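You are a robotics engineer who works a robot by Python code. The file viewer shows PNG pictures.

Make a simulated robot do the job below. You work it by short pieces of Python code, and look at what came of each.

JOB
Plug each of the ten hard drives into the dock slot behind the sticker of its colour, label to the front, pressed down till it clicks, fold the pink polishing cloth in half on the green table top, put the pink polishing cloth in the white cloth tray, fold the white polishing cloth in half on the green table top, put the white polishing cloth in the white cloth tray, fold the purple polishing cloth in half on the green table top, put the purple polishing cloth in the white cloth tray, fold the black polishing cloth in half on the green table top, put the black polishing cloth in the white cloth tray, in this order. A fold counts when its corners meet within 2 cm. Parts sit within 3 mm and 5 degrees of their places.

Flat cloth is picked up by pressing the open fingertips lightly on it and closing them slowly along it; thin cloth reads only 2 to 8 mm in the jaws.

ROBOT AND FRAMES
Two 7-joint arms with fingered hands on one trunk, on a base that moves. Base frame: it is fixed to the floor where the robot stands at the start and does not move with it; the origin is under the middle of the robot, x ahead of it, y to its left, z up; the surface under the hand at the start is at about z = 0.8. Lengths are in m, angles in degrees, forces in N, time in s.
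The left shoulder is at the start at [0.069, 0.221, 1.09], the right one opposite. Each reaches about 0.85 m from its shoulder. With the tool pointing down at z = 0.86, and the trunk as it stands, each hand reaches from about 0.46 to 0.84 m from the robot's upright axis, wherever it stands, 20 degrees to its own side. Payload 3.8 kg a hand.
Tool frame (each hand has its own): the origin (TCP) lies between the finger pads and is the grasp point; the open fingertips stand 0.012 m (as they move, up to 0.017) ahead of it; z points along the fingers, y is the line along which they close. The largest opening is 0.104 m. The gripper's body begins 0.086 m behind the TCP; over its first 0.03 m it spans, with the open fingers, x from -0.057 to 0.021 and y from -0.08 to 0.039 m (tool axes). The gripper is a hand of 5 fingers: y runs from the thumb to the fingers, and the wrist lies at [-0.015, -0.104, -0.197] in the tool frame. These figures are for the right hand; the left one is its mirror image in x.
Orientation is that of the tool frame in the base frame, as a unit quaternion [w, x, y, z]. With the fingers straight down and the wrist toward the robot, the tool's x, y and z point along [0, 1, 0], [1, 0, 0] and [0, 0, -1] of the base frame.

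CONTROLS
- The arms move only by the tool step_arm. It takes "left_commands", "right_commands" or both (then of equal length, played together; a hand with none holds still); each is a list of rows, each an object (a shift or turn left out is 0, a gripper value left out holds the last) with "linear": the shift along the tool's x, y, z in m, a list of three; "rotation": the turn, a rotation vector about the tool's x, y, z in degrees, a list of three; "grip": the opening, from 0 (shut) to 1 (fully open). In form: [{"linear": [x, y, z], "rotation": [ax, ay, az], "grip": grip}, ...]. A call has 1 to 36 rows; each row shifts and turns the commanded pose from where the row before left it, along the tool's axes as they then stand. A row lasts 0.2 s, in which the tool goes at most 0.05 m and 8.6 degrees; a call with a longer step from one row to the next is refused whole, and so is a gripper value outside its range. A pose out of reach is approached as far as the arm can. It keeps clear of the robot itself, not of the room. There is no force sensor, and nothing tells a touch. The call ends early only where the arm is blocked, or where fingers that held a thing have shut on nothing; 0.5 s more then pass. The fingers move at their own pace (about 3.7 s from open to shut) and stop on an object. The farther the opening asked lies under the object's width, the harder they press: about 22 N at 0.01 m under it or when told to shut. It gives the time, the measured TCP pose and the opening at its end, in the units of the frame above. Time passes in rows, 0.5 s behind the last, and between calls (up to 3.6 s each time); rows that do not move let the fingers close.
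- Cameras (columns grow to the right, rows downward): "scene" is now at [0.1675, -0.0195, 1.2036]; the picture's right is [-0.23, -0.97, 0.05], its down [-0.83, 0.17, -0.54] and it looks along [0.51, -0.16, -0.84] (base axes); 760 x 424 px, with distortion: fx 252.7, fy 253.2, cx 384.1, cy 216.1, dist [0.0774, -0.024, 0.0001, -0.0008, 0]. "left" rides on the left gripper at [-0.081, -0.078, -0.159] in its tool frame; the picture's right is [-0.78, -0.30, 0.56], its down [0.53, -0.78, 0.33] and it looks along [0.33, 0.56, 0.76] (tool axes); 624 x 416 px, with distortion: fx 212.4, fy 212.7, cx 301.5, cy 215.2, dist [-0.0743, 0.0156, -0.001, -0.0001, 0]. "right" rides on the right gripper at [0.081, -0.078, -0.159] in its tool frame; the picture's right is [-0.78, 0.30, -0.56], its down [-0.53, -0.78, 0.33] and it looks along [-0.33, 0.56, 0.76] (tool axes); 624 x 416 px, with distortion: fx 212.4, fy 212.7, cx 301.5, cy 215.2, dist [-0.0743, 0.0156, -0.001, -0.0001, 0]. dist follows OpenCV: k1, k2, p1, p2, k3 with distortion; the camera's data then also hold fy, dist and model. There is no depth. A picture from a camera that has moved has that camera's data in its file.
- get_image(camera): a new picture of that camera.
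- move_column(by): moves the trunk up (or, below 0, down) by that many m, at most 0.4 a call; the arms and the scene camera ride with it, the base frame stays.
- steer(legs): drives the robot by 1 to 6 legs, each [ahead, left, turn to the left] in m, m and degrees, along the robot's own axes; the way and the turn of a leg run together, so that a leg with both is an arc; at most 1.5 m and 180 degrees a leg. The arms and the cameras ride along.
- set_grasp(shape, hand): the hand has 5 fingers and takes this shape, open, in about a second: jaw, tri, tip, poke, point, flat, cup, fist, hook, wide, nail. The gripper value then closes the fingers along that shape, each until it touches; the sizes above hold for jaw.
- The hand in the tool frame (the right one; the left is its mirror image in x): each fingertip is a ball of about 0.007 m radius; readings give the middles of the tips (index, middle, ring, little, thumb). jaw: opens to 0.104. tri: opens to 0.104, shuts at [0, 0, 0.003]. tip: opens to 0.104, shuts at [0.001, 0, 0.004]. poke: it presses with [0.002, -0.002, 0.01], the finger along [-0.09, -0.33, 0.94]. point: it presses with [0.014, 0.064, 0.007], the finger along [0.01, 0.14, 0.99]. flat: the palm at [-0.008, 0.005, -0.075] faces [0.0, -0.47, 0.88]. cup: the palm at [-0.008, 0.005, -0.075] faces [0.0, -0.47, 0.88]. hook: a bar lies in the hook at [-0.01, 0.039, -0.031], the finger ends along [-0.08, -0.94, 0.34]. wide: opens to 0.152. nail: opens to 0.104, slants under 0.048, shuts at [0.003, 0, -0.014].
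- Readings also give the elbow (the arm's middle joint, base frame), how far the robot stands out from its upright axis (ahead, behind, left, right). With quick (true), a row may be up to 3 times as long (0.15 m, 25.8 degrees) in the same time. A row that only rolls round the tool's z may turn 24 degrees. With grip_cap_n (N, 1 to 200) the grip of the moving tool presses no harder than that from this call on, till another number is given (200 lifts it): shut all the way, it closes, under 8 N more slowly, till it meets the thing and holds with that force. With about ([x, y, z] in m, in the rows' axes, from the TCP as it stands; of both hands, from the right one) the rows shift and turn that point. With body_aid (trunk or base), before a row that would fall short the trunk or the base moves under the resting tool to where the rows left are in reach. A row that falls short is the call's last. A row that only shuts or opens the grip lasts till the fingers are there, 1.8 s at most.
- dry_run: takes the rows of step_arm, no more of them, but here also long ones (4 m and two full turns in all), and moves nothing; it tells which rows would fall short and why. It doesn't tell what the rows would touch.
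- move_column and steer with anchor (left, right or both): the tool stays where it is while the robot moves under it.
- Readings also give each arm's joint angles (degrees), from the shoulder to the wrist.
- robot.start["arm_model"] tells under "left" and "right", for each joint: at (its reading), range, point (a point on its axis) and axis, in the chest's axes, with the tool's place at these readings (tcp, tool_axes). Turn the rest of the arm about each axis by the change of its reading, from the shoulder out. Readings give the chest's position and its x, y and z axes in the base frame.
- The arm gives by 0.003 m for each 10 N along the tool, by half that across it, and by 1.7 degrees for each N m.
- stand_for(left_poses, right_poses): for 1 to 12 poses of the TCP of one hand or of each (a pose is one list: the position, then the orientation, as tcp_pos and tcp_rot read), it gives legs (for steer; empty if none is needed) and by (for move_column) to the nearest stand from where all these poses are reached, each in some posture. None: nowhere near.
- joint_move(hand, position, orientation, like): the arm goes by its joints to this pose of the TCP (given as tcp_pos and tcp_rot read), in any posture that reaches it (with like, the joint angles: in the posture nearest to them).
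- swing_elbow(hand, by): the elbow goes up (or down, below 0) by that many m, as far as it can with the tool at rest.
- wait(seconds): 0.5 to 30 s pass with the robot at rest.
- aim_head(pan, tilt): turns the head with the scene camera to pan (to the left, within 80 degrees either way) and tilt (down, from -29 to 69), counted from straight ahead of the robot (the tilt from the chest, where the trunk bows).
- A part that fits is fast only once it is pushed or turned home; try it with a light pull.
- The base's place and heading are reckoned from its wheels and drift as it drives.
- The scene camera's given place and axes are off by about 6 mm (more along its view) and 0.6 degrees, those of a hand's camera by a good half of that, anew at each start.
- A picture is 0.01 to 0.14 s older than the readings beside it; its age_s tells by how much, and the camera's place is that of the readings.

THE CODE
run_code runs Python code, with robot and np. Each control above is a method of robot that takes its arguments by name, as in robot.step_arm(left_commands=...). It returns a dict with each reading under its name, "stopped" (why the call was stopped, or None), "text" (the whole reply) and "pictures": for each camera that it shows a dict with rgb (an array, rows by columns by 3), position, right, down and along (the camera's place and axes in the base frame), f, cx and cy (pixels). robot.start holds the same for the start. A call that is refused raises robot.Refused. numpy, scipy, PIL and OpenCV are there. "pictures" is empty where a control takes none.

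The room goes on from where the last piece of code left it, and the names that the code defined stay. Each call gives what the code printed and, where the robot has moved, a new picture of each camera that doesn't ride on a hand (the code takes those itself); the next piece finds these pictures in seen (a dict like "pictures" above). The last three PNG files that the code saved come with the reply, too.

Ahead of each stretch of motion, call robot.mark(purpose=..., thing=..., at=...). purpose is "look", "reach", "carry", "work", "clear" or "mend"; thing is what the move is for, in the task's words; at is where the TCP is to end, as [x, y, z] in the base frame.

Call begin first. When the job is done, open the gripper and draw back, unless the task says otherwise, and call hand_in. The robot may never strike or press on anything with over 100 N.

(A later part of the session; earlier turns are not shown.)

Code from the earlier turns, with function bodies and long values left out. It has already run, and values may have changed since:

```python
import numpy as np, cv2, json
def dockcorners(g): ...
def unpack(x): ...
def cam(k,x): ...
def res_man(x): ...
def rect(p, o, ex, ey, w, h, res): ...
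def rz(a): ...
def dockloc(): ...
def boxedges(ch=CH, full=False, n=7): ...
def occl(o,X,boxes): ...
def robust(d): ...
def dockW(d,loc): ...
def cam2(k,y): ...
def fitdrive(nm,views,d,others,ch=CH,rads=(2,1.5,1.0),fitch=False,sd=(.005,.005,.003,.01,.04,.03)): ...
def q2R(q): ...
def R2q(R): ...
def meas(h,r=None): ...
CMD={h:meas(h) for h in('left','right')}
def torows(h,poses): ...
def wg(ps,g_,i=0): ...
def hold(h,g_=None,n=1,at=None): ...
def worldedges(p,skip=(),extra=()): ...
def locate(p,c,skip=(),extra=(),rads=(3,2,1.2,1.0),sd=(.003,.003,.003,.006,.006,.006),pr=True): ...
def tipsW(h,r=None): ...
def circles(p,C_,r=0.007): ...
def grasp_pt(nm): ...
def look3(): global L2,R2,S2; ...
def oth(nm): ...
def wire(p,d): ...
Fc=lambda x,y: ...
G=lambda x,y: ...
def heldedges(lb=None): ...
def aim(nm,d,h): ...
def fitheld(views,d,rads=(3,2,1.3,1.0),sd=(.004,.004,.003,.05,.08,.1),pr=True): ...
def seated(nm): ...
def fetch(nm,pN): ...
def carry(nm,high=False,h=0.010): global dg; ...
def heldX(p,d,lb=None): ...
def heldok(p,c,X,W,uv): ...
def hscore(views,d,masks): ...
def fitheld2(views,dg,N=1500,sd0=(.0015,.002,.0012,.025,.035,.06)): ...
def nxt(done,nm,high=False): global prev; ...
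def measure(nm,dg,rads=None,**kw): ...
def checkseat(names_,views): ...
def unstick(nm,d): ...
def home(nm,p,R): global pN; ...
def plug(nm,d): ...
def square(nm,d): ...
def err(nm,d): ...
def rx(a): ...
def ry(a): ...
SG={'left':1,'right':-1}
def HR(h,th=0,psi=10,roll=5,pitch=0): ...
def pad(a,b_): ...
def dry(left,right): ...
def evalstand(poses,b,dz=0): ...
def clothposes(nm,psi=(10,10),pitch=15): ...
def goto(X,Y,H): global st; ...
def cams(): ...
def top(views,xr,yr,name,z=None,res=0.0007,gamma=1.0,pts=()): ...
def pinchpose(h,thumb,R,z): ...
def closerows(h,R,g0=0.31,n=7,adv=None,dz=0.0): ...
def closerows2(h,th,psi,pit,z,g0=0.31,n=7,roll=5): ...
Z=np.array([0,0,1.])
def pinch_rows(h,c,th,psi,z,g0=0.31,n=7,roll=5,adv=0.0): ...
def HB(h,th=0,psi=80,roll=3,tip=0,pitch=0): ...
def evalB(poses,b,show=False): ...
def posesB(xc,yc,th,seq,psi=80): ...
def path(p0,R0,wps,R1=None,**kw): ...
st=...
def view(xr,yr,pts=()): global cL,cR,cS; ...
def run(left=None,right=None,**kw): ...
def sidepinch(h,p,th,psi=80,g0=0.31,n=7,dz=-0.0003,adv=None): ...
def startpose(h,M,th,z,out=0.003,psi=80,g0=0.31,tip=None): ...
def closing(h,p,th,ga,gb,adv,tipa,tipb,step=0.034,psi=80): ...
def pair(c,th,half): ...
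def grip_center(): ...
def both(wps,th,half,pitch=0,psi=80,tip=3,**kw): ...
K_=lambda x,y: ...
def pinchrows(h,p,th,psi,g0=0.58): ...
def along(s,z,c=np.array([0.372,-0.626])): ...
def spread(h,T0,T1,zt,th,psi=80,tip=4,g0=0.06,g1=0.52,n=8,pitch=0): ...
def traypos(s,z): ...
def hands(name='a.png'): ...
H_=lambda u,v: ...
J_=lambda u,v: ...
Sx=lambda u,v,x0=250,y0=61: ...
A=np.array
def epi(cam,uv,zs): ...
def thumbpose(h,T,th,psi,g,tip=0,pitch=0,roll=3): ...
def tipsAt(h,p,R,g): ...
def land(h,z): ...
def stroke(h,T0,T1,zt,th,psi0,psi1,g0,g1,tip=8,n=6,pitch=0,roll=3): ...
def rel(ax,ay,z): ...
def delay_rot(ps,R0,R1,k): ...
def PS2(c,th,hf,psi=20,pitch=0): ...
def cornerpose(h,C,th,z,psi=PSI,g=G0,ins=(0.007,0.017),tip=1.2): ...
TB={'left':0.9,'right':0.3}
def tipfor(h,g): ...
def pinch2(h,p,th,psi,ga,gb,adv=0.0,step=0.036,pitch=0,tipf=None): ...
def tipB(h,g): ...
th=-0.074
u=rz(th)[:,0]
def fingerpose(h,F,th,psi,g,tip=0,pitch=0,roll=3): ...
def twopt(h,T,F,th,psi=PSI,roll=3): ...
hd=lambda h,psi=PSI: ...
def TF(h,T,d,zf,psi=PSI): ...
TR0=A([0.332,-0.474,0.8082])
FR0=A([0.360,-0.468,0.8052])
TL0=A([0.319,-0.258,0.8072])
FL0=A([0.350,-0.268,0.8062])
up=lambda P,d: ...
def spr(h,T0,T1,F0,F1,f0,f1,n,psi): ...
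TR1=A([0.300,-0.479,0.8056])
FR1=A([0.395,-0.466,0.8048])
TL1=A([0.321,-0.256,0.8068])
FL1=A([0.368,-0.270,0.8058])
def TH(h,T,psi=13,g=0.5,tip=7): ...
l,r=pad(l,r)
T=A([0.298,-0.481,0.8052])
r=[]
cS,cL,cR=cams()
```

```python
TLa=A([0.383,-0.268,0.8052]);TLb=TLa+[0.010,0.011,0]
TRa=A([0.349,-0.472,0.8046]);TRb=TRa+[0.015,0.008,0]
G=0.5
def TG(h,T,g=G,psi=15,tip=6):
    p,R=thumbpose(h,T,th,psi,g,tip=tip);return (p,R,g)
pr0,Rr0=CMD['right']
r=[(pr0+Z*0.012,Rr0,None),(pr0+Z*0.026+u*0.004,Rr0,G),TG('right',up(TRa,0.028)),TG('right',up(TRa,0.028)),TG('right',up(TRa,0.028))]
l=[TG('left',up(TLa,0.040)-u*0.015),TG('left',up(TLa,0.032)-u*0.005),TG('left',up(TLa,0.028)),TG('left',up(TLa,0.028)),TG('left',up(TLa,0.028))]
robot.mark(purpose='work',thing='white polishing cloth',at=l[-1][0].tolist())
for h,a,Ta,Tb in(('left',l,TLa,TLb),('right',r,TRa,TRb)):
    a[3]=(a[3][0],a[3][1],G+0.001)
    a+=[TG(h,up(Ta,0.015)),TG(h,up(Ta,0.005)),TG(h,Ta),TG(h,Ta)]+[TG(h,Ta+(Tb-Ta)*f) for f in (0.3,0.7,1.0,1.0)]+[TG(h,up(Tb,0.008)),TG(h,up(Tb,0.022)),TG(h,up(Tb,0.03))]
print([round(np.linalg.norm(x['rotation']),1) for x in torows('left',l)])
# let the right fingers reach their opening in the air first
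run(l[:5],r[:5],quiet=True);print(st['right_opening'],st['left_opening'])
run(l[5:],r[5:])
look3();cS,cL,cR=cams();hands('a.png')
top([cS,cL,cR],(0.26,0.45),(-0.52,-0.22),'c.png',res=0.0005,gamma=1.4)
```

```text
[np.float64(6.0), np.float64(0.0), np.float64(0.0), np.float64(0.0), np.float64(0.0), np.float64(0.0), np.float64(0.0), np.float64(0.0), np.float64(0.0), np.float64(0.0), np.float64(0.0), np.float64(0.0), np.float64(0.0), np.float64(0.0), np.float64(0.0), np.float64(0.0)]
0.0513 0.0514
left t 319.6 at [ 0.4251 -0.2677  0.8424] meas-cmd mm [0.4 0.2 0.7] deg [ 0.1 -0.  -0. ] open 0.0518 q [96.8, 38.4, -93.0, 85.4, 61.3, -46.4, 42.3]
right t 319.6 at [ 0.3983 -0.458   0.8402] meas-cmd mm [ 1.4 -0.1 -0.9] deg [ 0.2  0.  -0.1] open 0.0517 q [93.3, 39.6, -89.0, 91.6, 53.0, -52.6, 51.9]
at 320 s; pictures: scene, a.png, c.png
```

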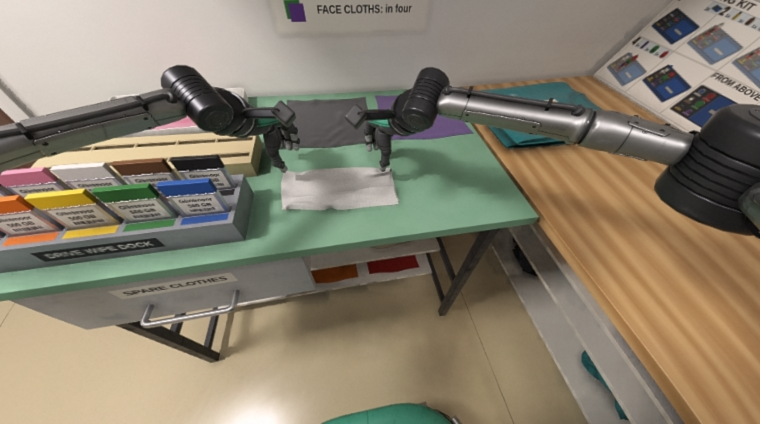

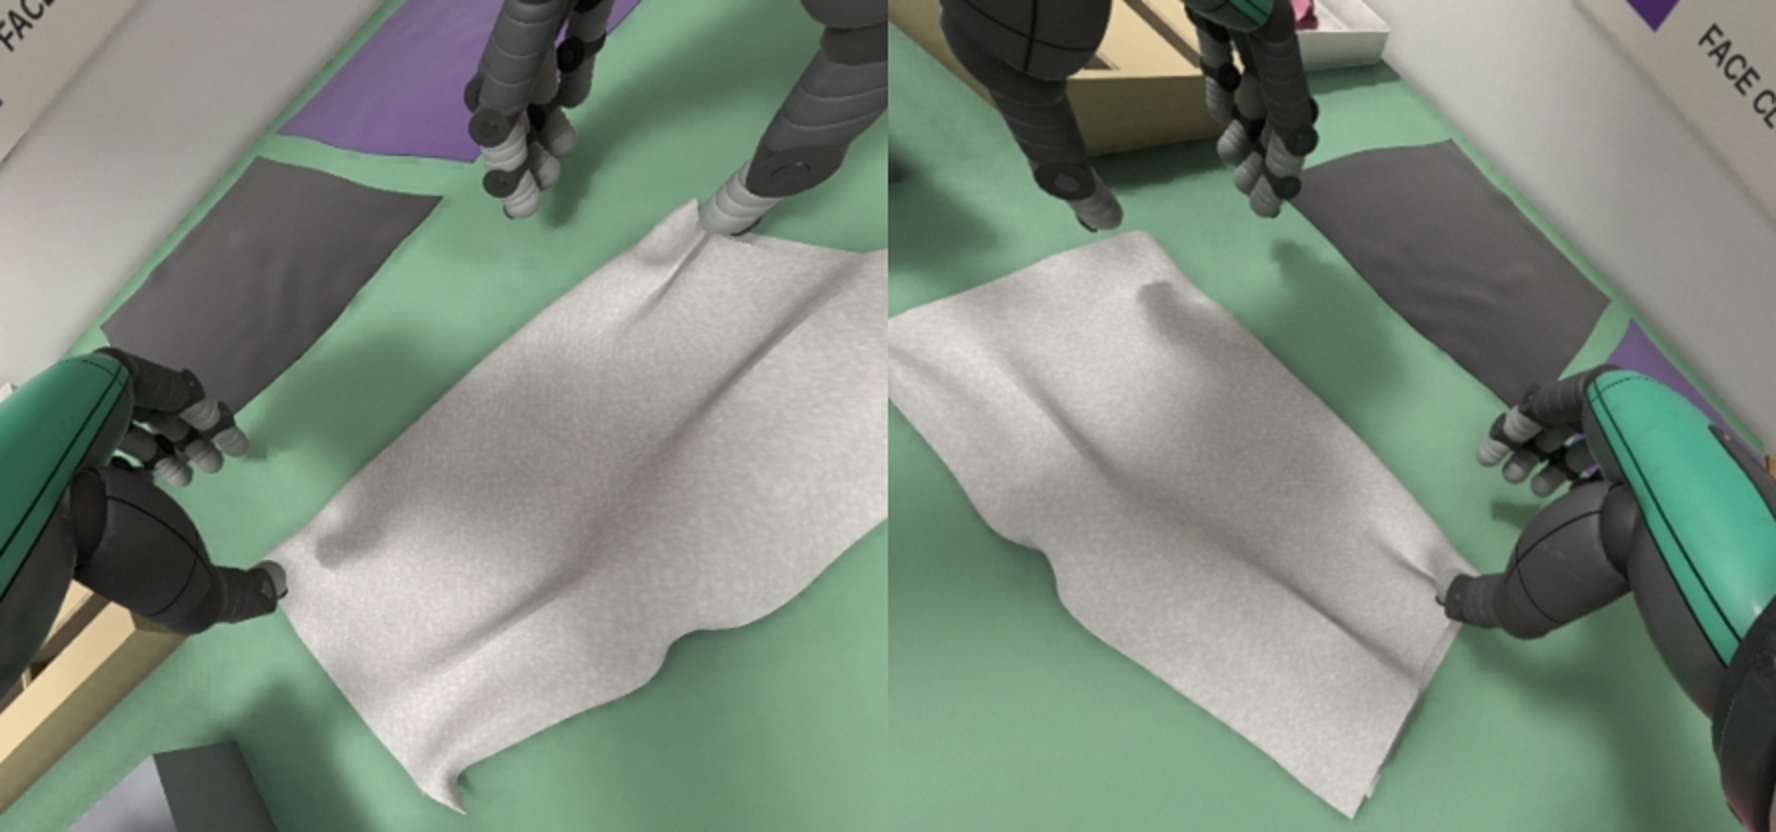

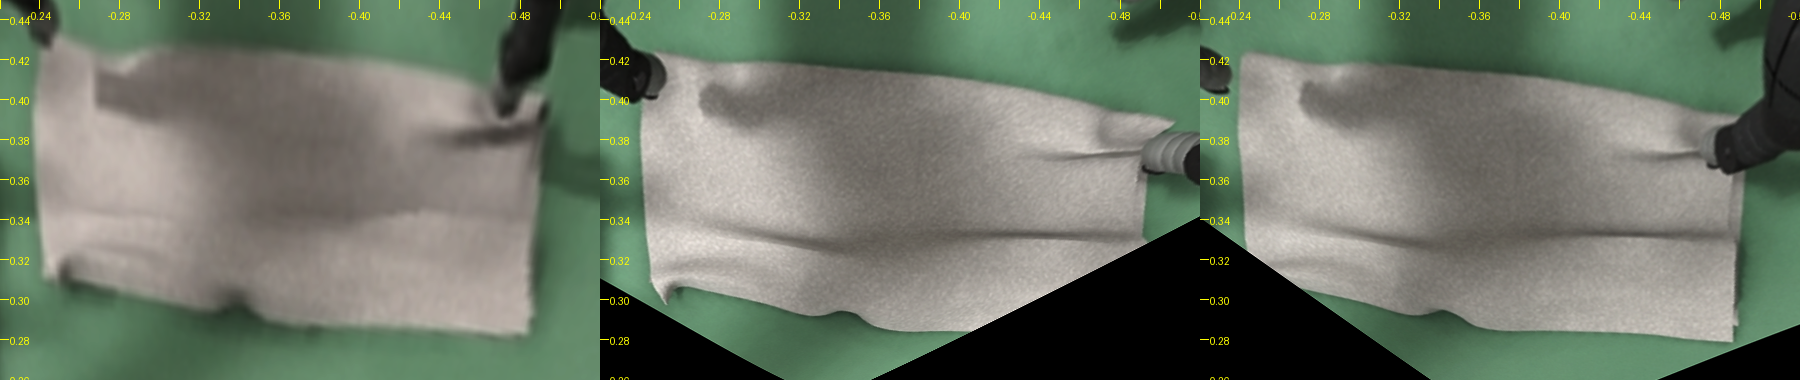

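```python
th=-0.09
def foldpinch(h,T,g0,g1,travel,n,psi=15,zt=0.8066,dzf=-0.0012,pre=True):
    out=[]
    for f in np.linspace(0,1,n+1):
        g=g0+(g1-g0)*f;sep=g*0.104+0.0155
        tip=np.degrees((dzf+0.001)/sep)+0.7*TB[h]
        Tt=np.r_[np.array(T[:2])+(hd(h,psi)*travel*f)[:2],zt]
        p,R=thumbpose(h,Tt,th,psi,g,tip=tip);out.append((p,R,g))
    return out
sl=foldpinch('left',[0.377,-0.266],0.42,0.14,0.004,8,zt=0.8068);sr=foldpinch('right',[0.353,-0.467],0.42,0.14,0.004,8,zt=0.8062)
l=[(sl[0][0]+Z*d,sl[0][1],0.42) for d in (0.028,0.018,0.007,0.002)]+sl
r=[(sr[0][0]+Z*d,sr[0][1],0.42) for d in (0.028,0.018,0.007,0.002)]+sr
print(tipsAt('left',*sl[0]).round(4),tipsAt('right',*sr[0]).round(4))
robot.mark(purpose='reach',thing='white polishing cloth',at=sl[-1][0].tolist())
run(l,r);print(tipsW('left').round(4),tipsW('right').round(4))
look3();cS,cL,cR=cams();hands('a.png')
top([cS,cL,cR],(0.26,0.45),(-0.52,-0.22),'c.png',res=0.0005,gamma=1.4)
```

```text
[[ 0.4305 -0.2921  0.8066]
 [ 0.4363 -0.2761  0.8057]
 [ 0.4422 -0.26    0.8078]
 [ 0.4494 -0.246   0.82  ]
 [ 0.377  -0.266   0.8068]] [[ 0.4103 -0.4509  0.8055]
 [ 0.4132 -0.4677  0.8046]
 [ 0.4161 -0.4845  0.8067]
 [ 0.4208 -0.4996  0.8189]
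 [ 0.353  -0.467   0.8062]]
left t 322.7 at [ 0.396  -0.2725  0.8098] meas-cmd mm [ 0.9 -0.  -0.1] deg [-0.3 -0.4 -0.1] open 0.0143 q [95.4, 38.1, -95.0, 87.0, 63.4, -48.2, 42.1]
right t 322.7 at [ 0.3734 -0.4636  0.8087] meas-cmd mm [ 1.4  0.3 -0.5] deg [ 0.1 -0.3 -0.1] open 0.0136 q [92.5, 40.0, -91.6, 92.4, 55.7, -54.6, 52.6]
[[ 0.4044 -0.2833  0.8071]
 [ 0.4125 -0.266   0.807 ]
 [ 0.416  -0.2499  0.8084]
 [ 0.4219 -0.2372  0.8201]
 [ 0.3925 -0.273   0.8111]] [[ 0.3833 -0.4566  0.8058]
 [ 0.3877 -0.4721  0.8045]
 [ 0.3883 -0.4892  0.8063]
 [ 0.3928 -0.5049  0.8182]
 [ 0.3699 -0.4616  0.8098]]
at 323 s; pictures: scene, a.png, c.png
```

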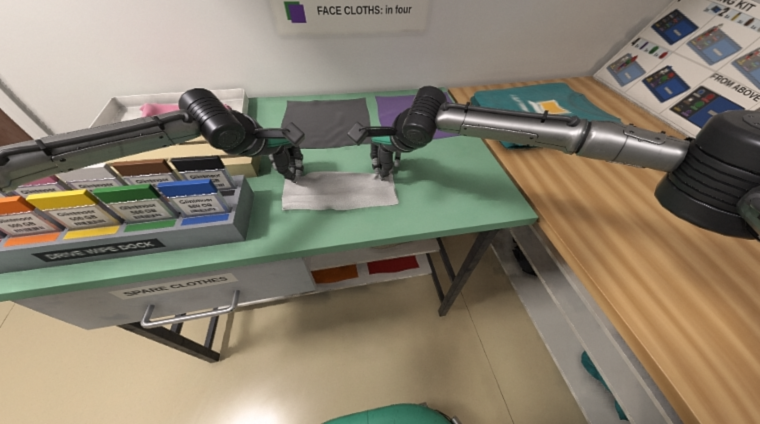

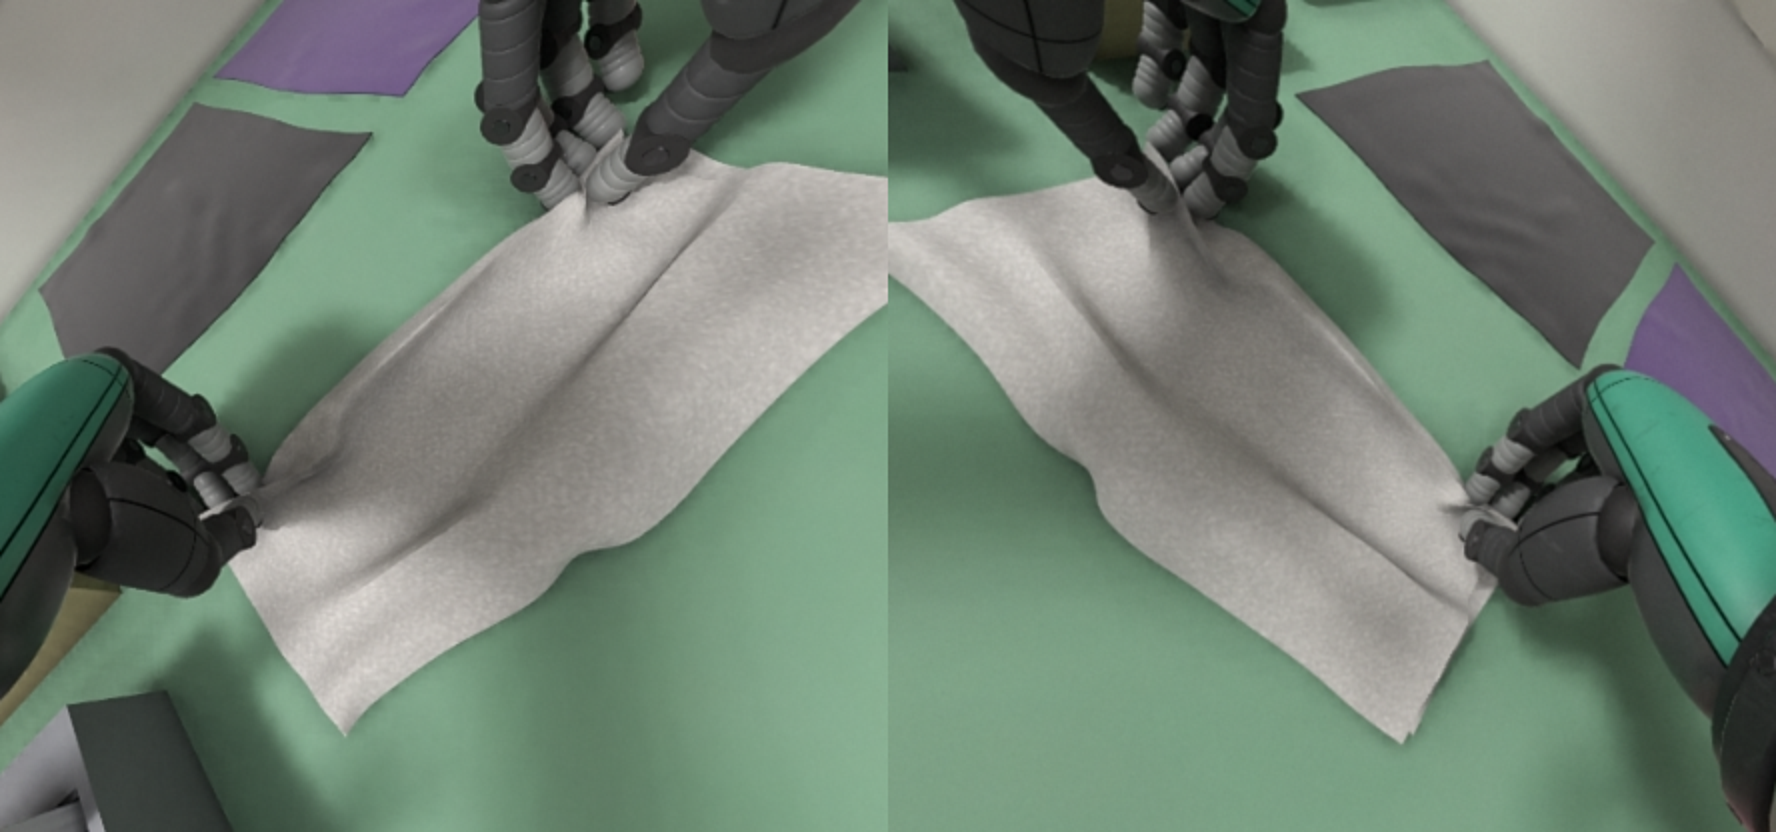

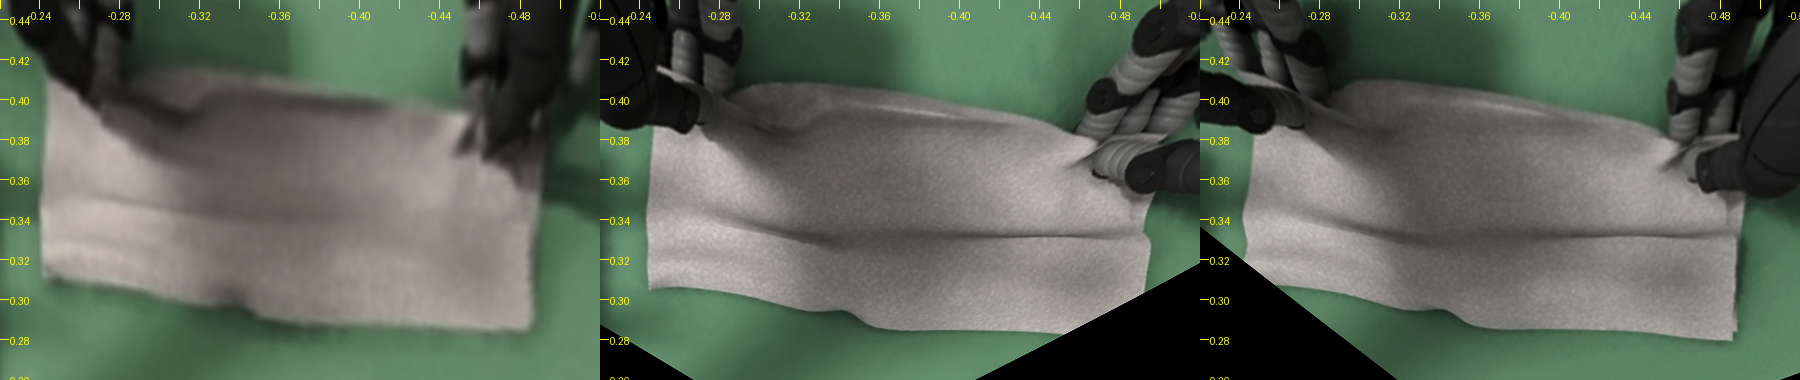

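```python
print(CMD, TB, th)
view((0.22,0.55),(-0.56,-0.18)); hands('a.png')
```

```text
{'left': (array([ 0.39514094, -0.27249172,  0.80986221]), array([[ 0.34432864,  0.93874534, -0.01396365],
       [ 0.93738935, -0.3445843 , -0.05062482],
       [-0.05233546,  0.0043422 , -0.99862012]])), 'right': (array([ 0.37203177, -0.46385716,  0.80915022]), array([[-0.17056715,  0.98527435, -0.01188726],
       [ 0.98395519,  0.17095476,  0.05105536],
       [ 0.05233572, -0.00298816, -0.99862508]]))} {'left': 0.9, 'right': 0.3} -0.09
at 323 s; pictures: b.png, c.png, a.png
```

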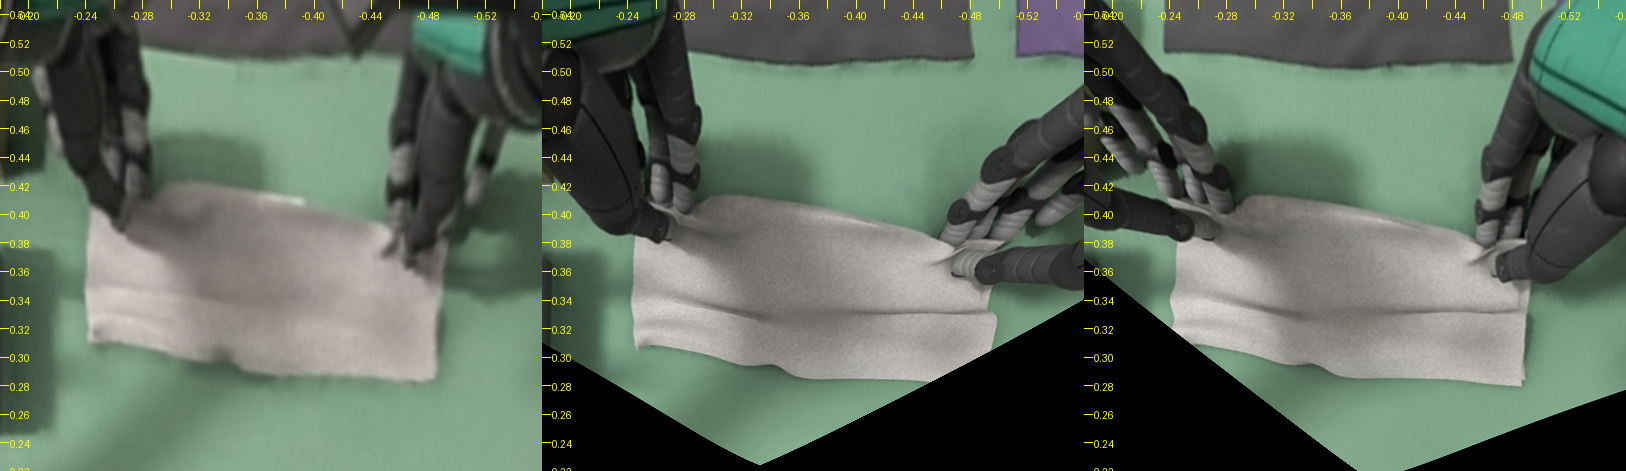

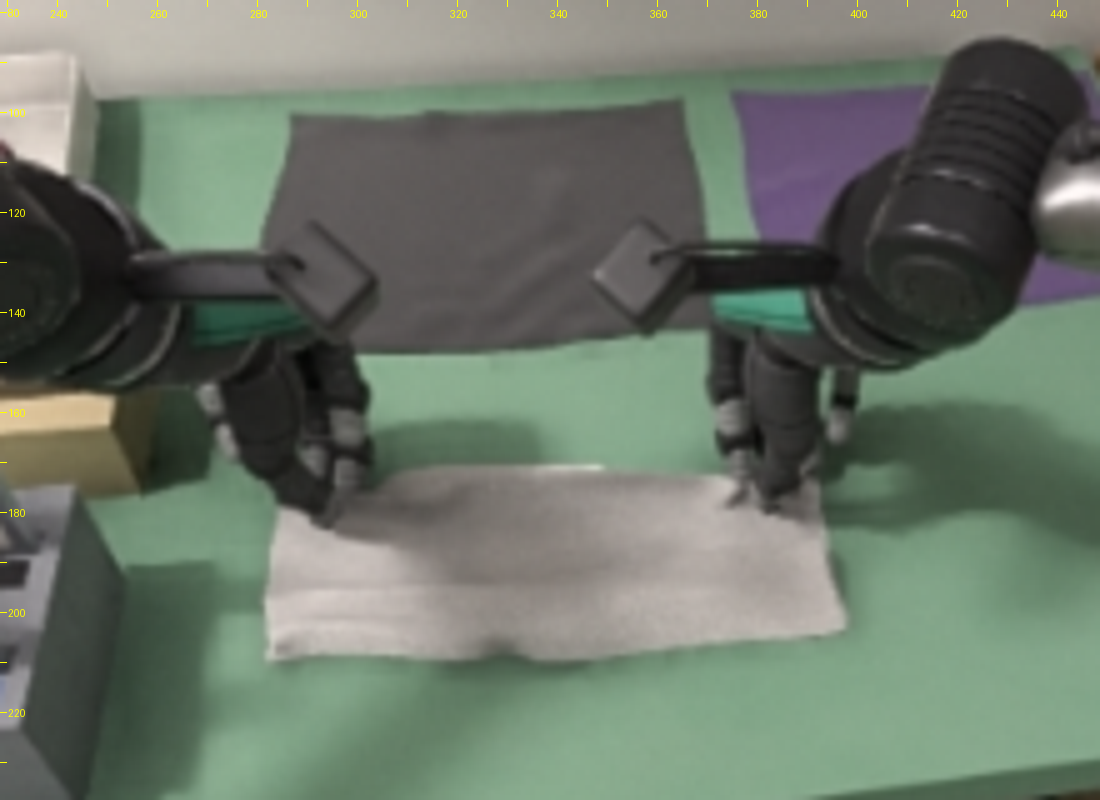

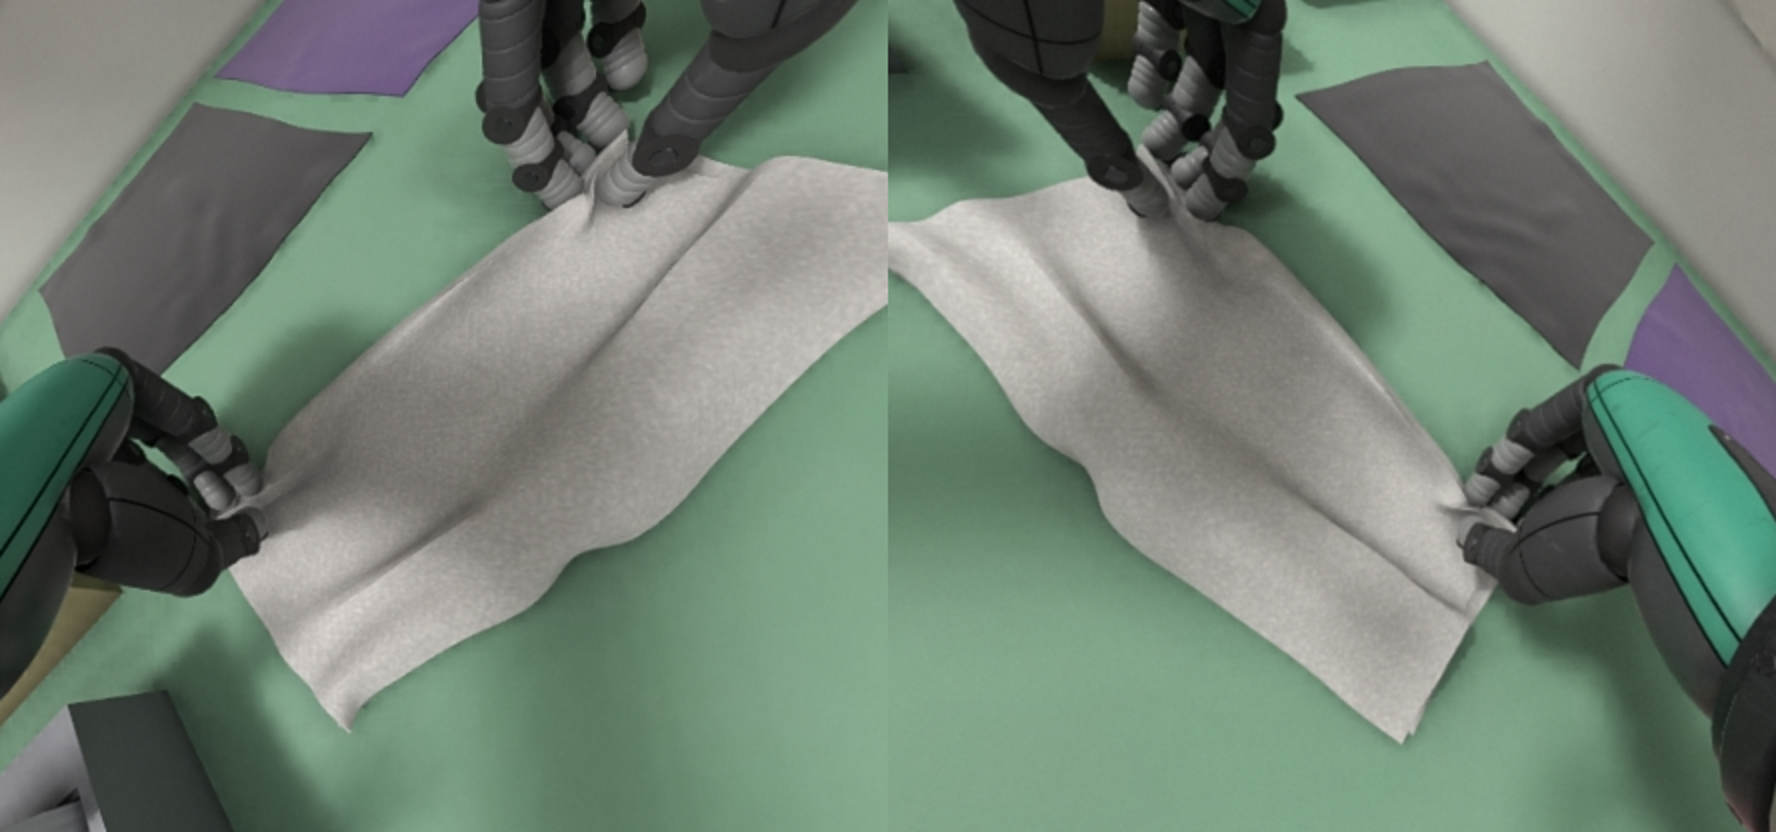

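```python
c0,half=grip_center()
robot.mark(purpose='reach',thing='white polishing cloth',at=[float(v) for v in CMD['right'][0]])
rows={}
for h in SG:
    p,R=CMD[h]
    rows[h]=[(p,R,0.10),(p,R,0.06),(p,R,0.02),(p,R,0.0),(p,R,0.0),(p,R,0.0)]
r=run(rows['left'],rows['right'])
print({h:(st[h+'_opening'] if h+'_opening' in st else None) for h in SG}); print(st['text'][:900])
```

```text
left t 325.4 at [ 0.3959 -0.2724  0.8099] meas-cmd mm [0.8 0.1 0. ] deg [-0.3 -0.4 -0.3] open 0.0032 q [95.4, 38.1, -95.0, 87.0, 63.4, -48.2, 42.1]
right t 325.4 at [ 0.3732 -0.4633  0.809 ] meas-cmd mm [ 1.2  0.6 -0.2] deg [ 0.1 -0.3 -0.1] open 0.0042 q [92.6, 40.0, -91.6, 92.4, 55.7, -54.6, 52.5]
{'left': 0.0032, 'right': 0.0042}
t: 325.4
left_tcp_pos: [0.3959, -0.2724, 0.8099]
left_tcp_rot: [0.021, 0.821, 0.57, -0.019]
left_opening: 0.0032
left_shape: jaw
left_fingertips: [[-0.009, 0.0082, 0.0039], [0.0117, 0.0083, 0.0029], [0.0281, 0.0036, 0.0007], [0.042, 0.0058, -0.0117], [-0.0018, -0.0017, 0.0]]
left_joint angles: [95.4, 38.1, -95.0, 87.0, 63.4, -48.2, 42.1]
left_elbow: [0.0801, 0.0232, 1.06]
right_tcp_pos: [0.3732, -0.4633, 0.809]
right_tcp_rot: [-0.019, 0.644, 0.764, 0.018]
right_opening: 0.0042
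right_shape: jaw
right_fingertips: [[0.0059, 0.0093, 0.0041], [-0.0107, 0.0099, 0.003], [-0.0276, 0.0048, -0.0002], [-0.043, 0.0069, -0.012], [0.0011, -0.0056, 0.0004]]
right_joint angles: [92.6, 40.0, -91.6, 92.4, 55.7, -54.6, 52.5]
right_elbow: [0.047, -0.74, 1.0511]
left joints allow a turn about the tool's z of: [80.0, -110.0]
right joints allow a turn about the tool's z of: [120.0, -100.0]
trunk travel left (d
at 326 s; pictures: scene
```

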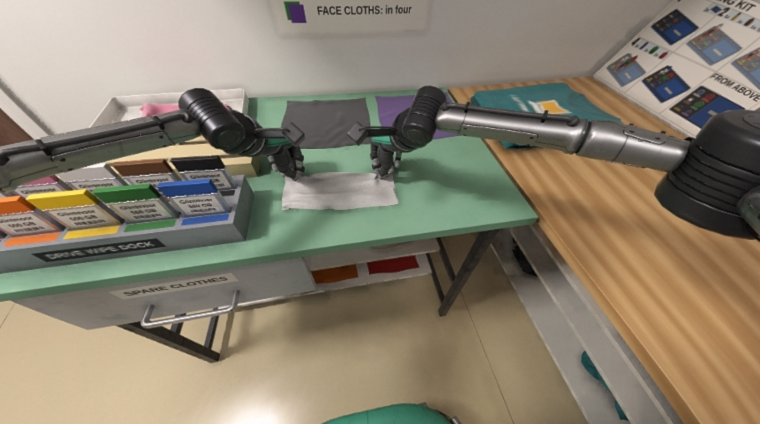

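```python
c0,half=grip_center();print(c0,half)
d=CMD['left'][0]-CMD['right'][0];thg=np.arctan2(-d[0],d[1]);print(thg)
robot.mark(purpose='carry',thing='white polishing cloth',at=[0.365,-0.46,0.88])
rows={}
for h in SG:
    p,R=CMD[h]
    rows[h]=path(p,R,[p+Z*0.02,p+Z*0.07+A([-0.012,0,0])],v=0.12)
r=run(*pad(rows['left'],rows['right']))
view((0.22,0.55),(-0.56,-0.18)); hands('a.png')
```

```text
[ 0.38358635 -0.36817444  0.80950621] 0.0963785101946686
-0.12017744211875653
left t 326.8 at [ 0.3836 -0.2724  0.88  ] meas-cmd mm [0.5 0.1 0.1] deg [-0.2 -0.   0.3] open 0.0032 q [101.8, 40.7, -92.3, 92.4, 68.5, -56.0, 41.9]
right t 326.8 at [ 0.3606 -0.4641  0.8781] meas-cmd mm [ 0.6 -0.2 -1.1] deg [ 0.2  0.  -0.3] open 0.0033 q [97.6, 42.6, -87.2, 97.6, 61.6, -62.4, 50.6]
at 327 s; pictures: scene, b.png, c.png, a.png
```

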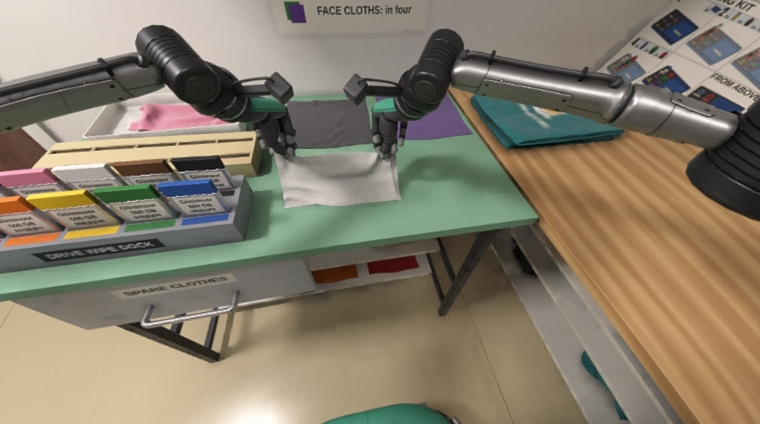

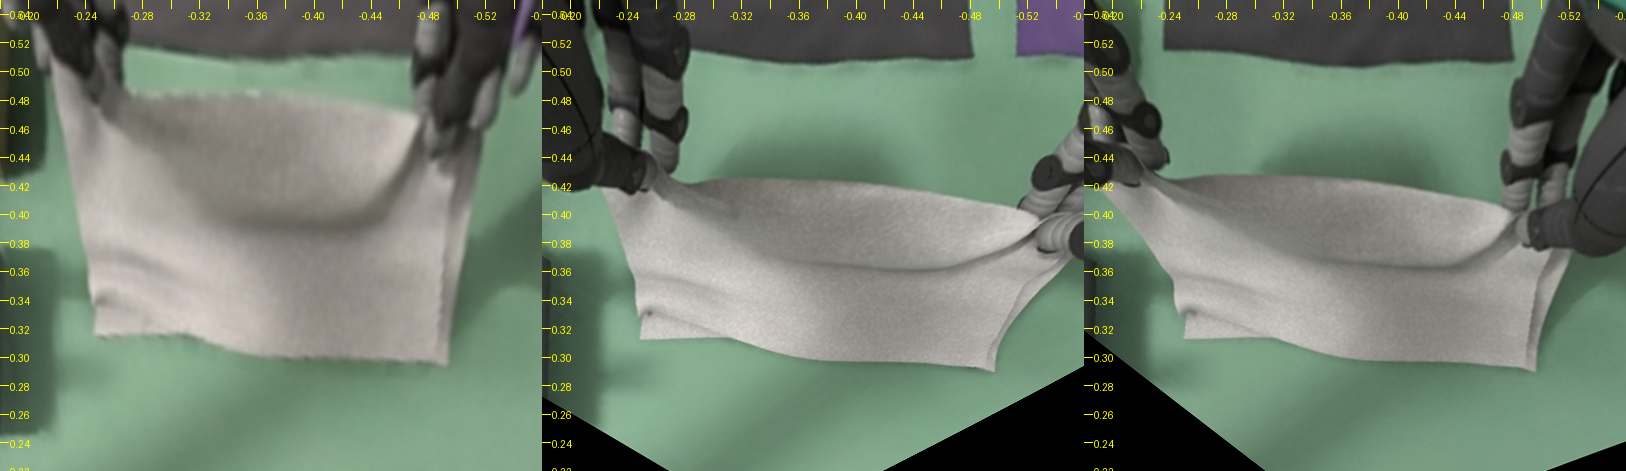

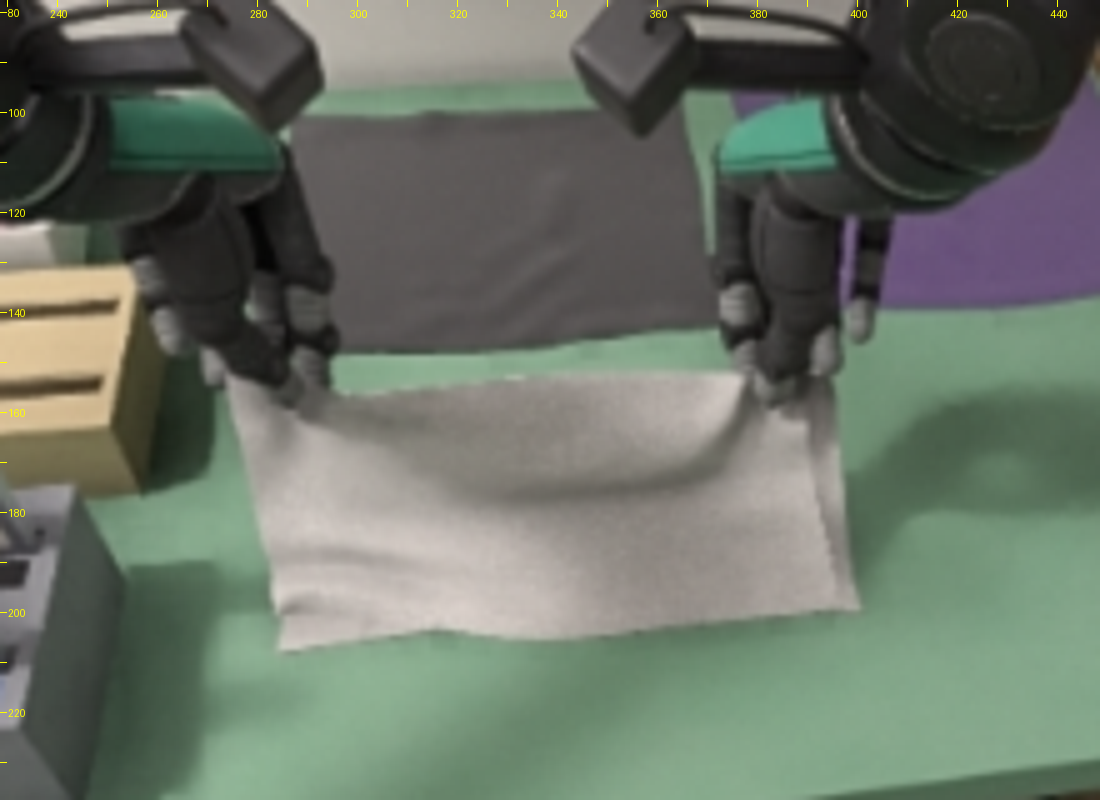

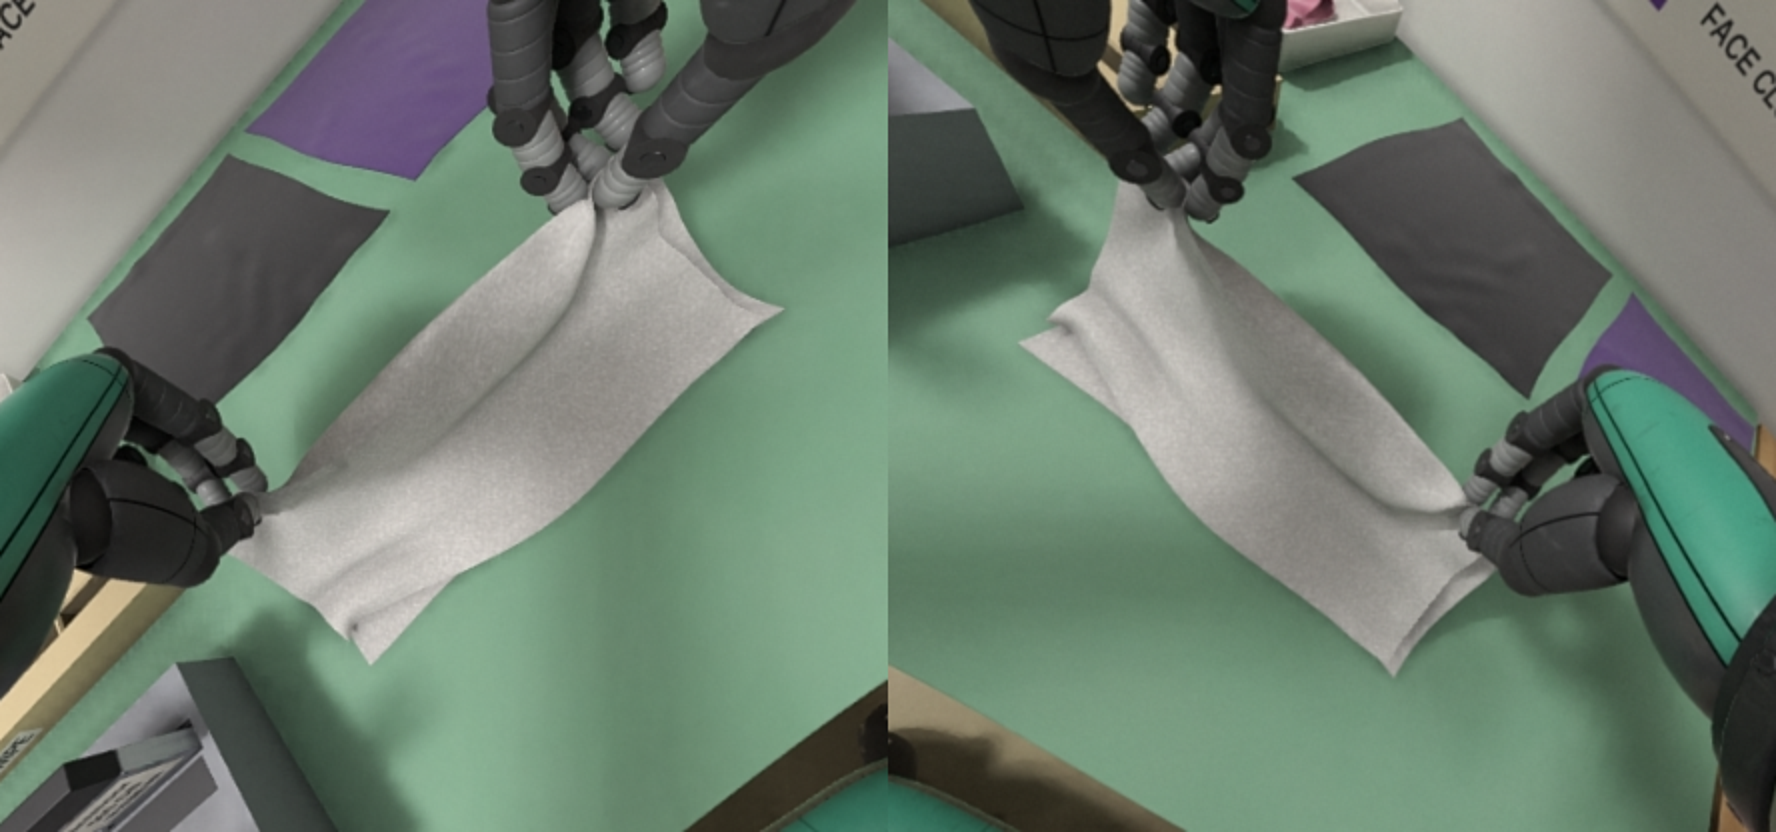

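```python
bx,by,bh=st['robot x, y, heading'];thb=np.radians(bh)
c0,half=grip_center()
robot.mark(purpose='carry',thing='white polishing cloth',at=[0.63,-0.06,0.975])
tgt=rel(0.63,0.0,0.985)
W_=pair(tgt,thb,half+0.001)
rows={}
for h in SG:
    p,R=CMD[h]
    rows[h]=path(p,R,[p+Z*0.05+A([-0.008,0,0]),W_[h]],HB(h,thb,15,tip=0),v=0.14,n=7)
print(tgt,len(rows['left']))
if dry(rows['left'],rows['right']):
    r=run(rows['left'],rows['right'])
    if not r['stopped']:
        look3();hands('a.png')
```

```text
[ 0.38298913 -0.36178878  0.985     ] 7
every row is in reach
left t 329.1 at [ 0.3866 -0.2641  0.9855] meas-cmd mm [0.6 0.4 0.5] deg [-0.2 -0.2 -0. ] open 0.0032 q [111.0, 40.1, -87.1, 90.3, 76.6, -67.0, 39.9]
right t 329.1 at [ 0.3811 -0.4591  0.9847] meas-cmd mm [ 1.2  0.  -0.3] deg [ 0.1 -0.2 -0. ] open 0.0033 q [106.7, 38.4, -81.5, 89.5, 73.3, -69.9, 39.2]
at 330 s; pictures: scene, a.png
```

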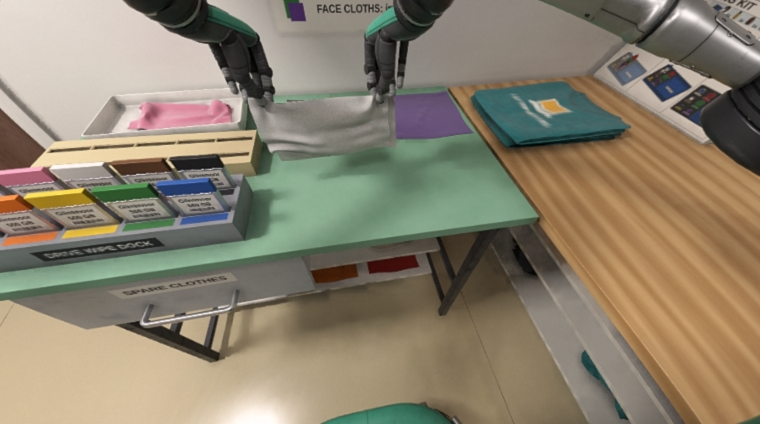

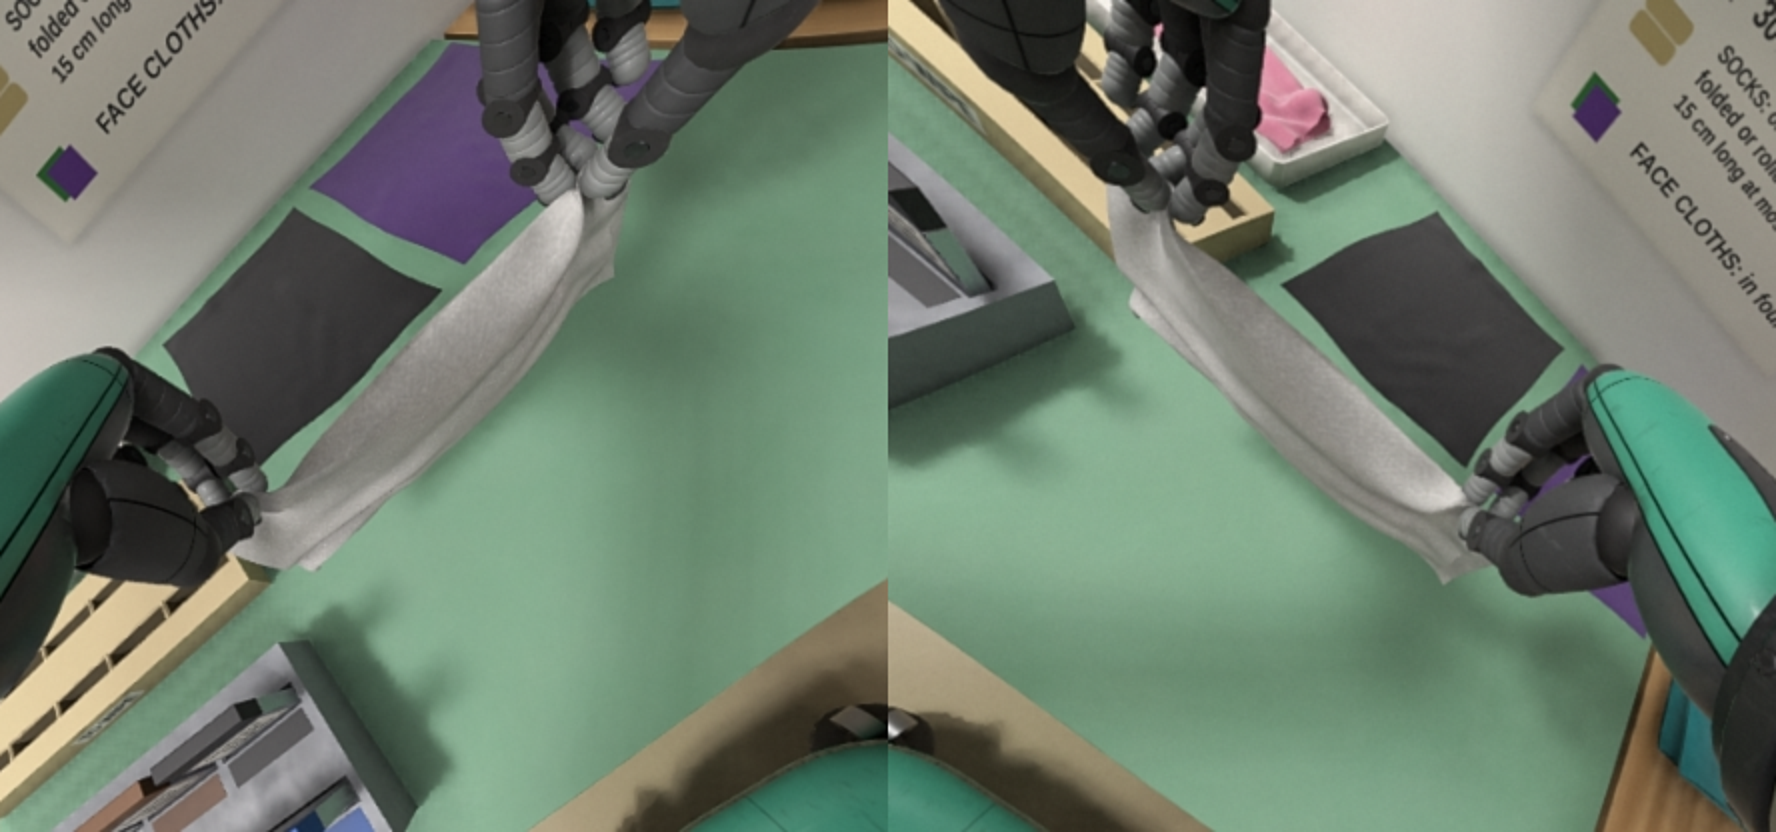

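```python
robot.mark(purpose='carry',thing='white polishing cloth',at=[0.634,-0.067,0.985])
goto(0.0,-0.003,3.1)
print(CMD['left'][0],CMD['right'][0],st['left_opening'],st['right_opening'])
view((0.52,0.84),(-0.20,0.26)); hands('a.png')
```

```text
base [0.0139, 0.0021, 2.5] None
[0.6366 0.1352 0.9852] [ 0.647  -0.06    0.9845] 0.0032 0.0033
at 333 s; pictures: scene, b.png, c.png, a.png
```

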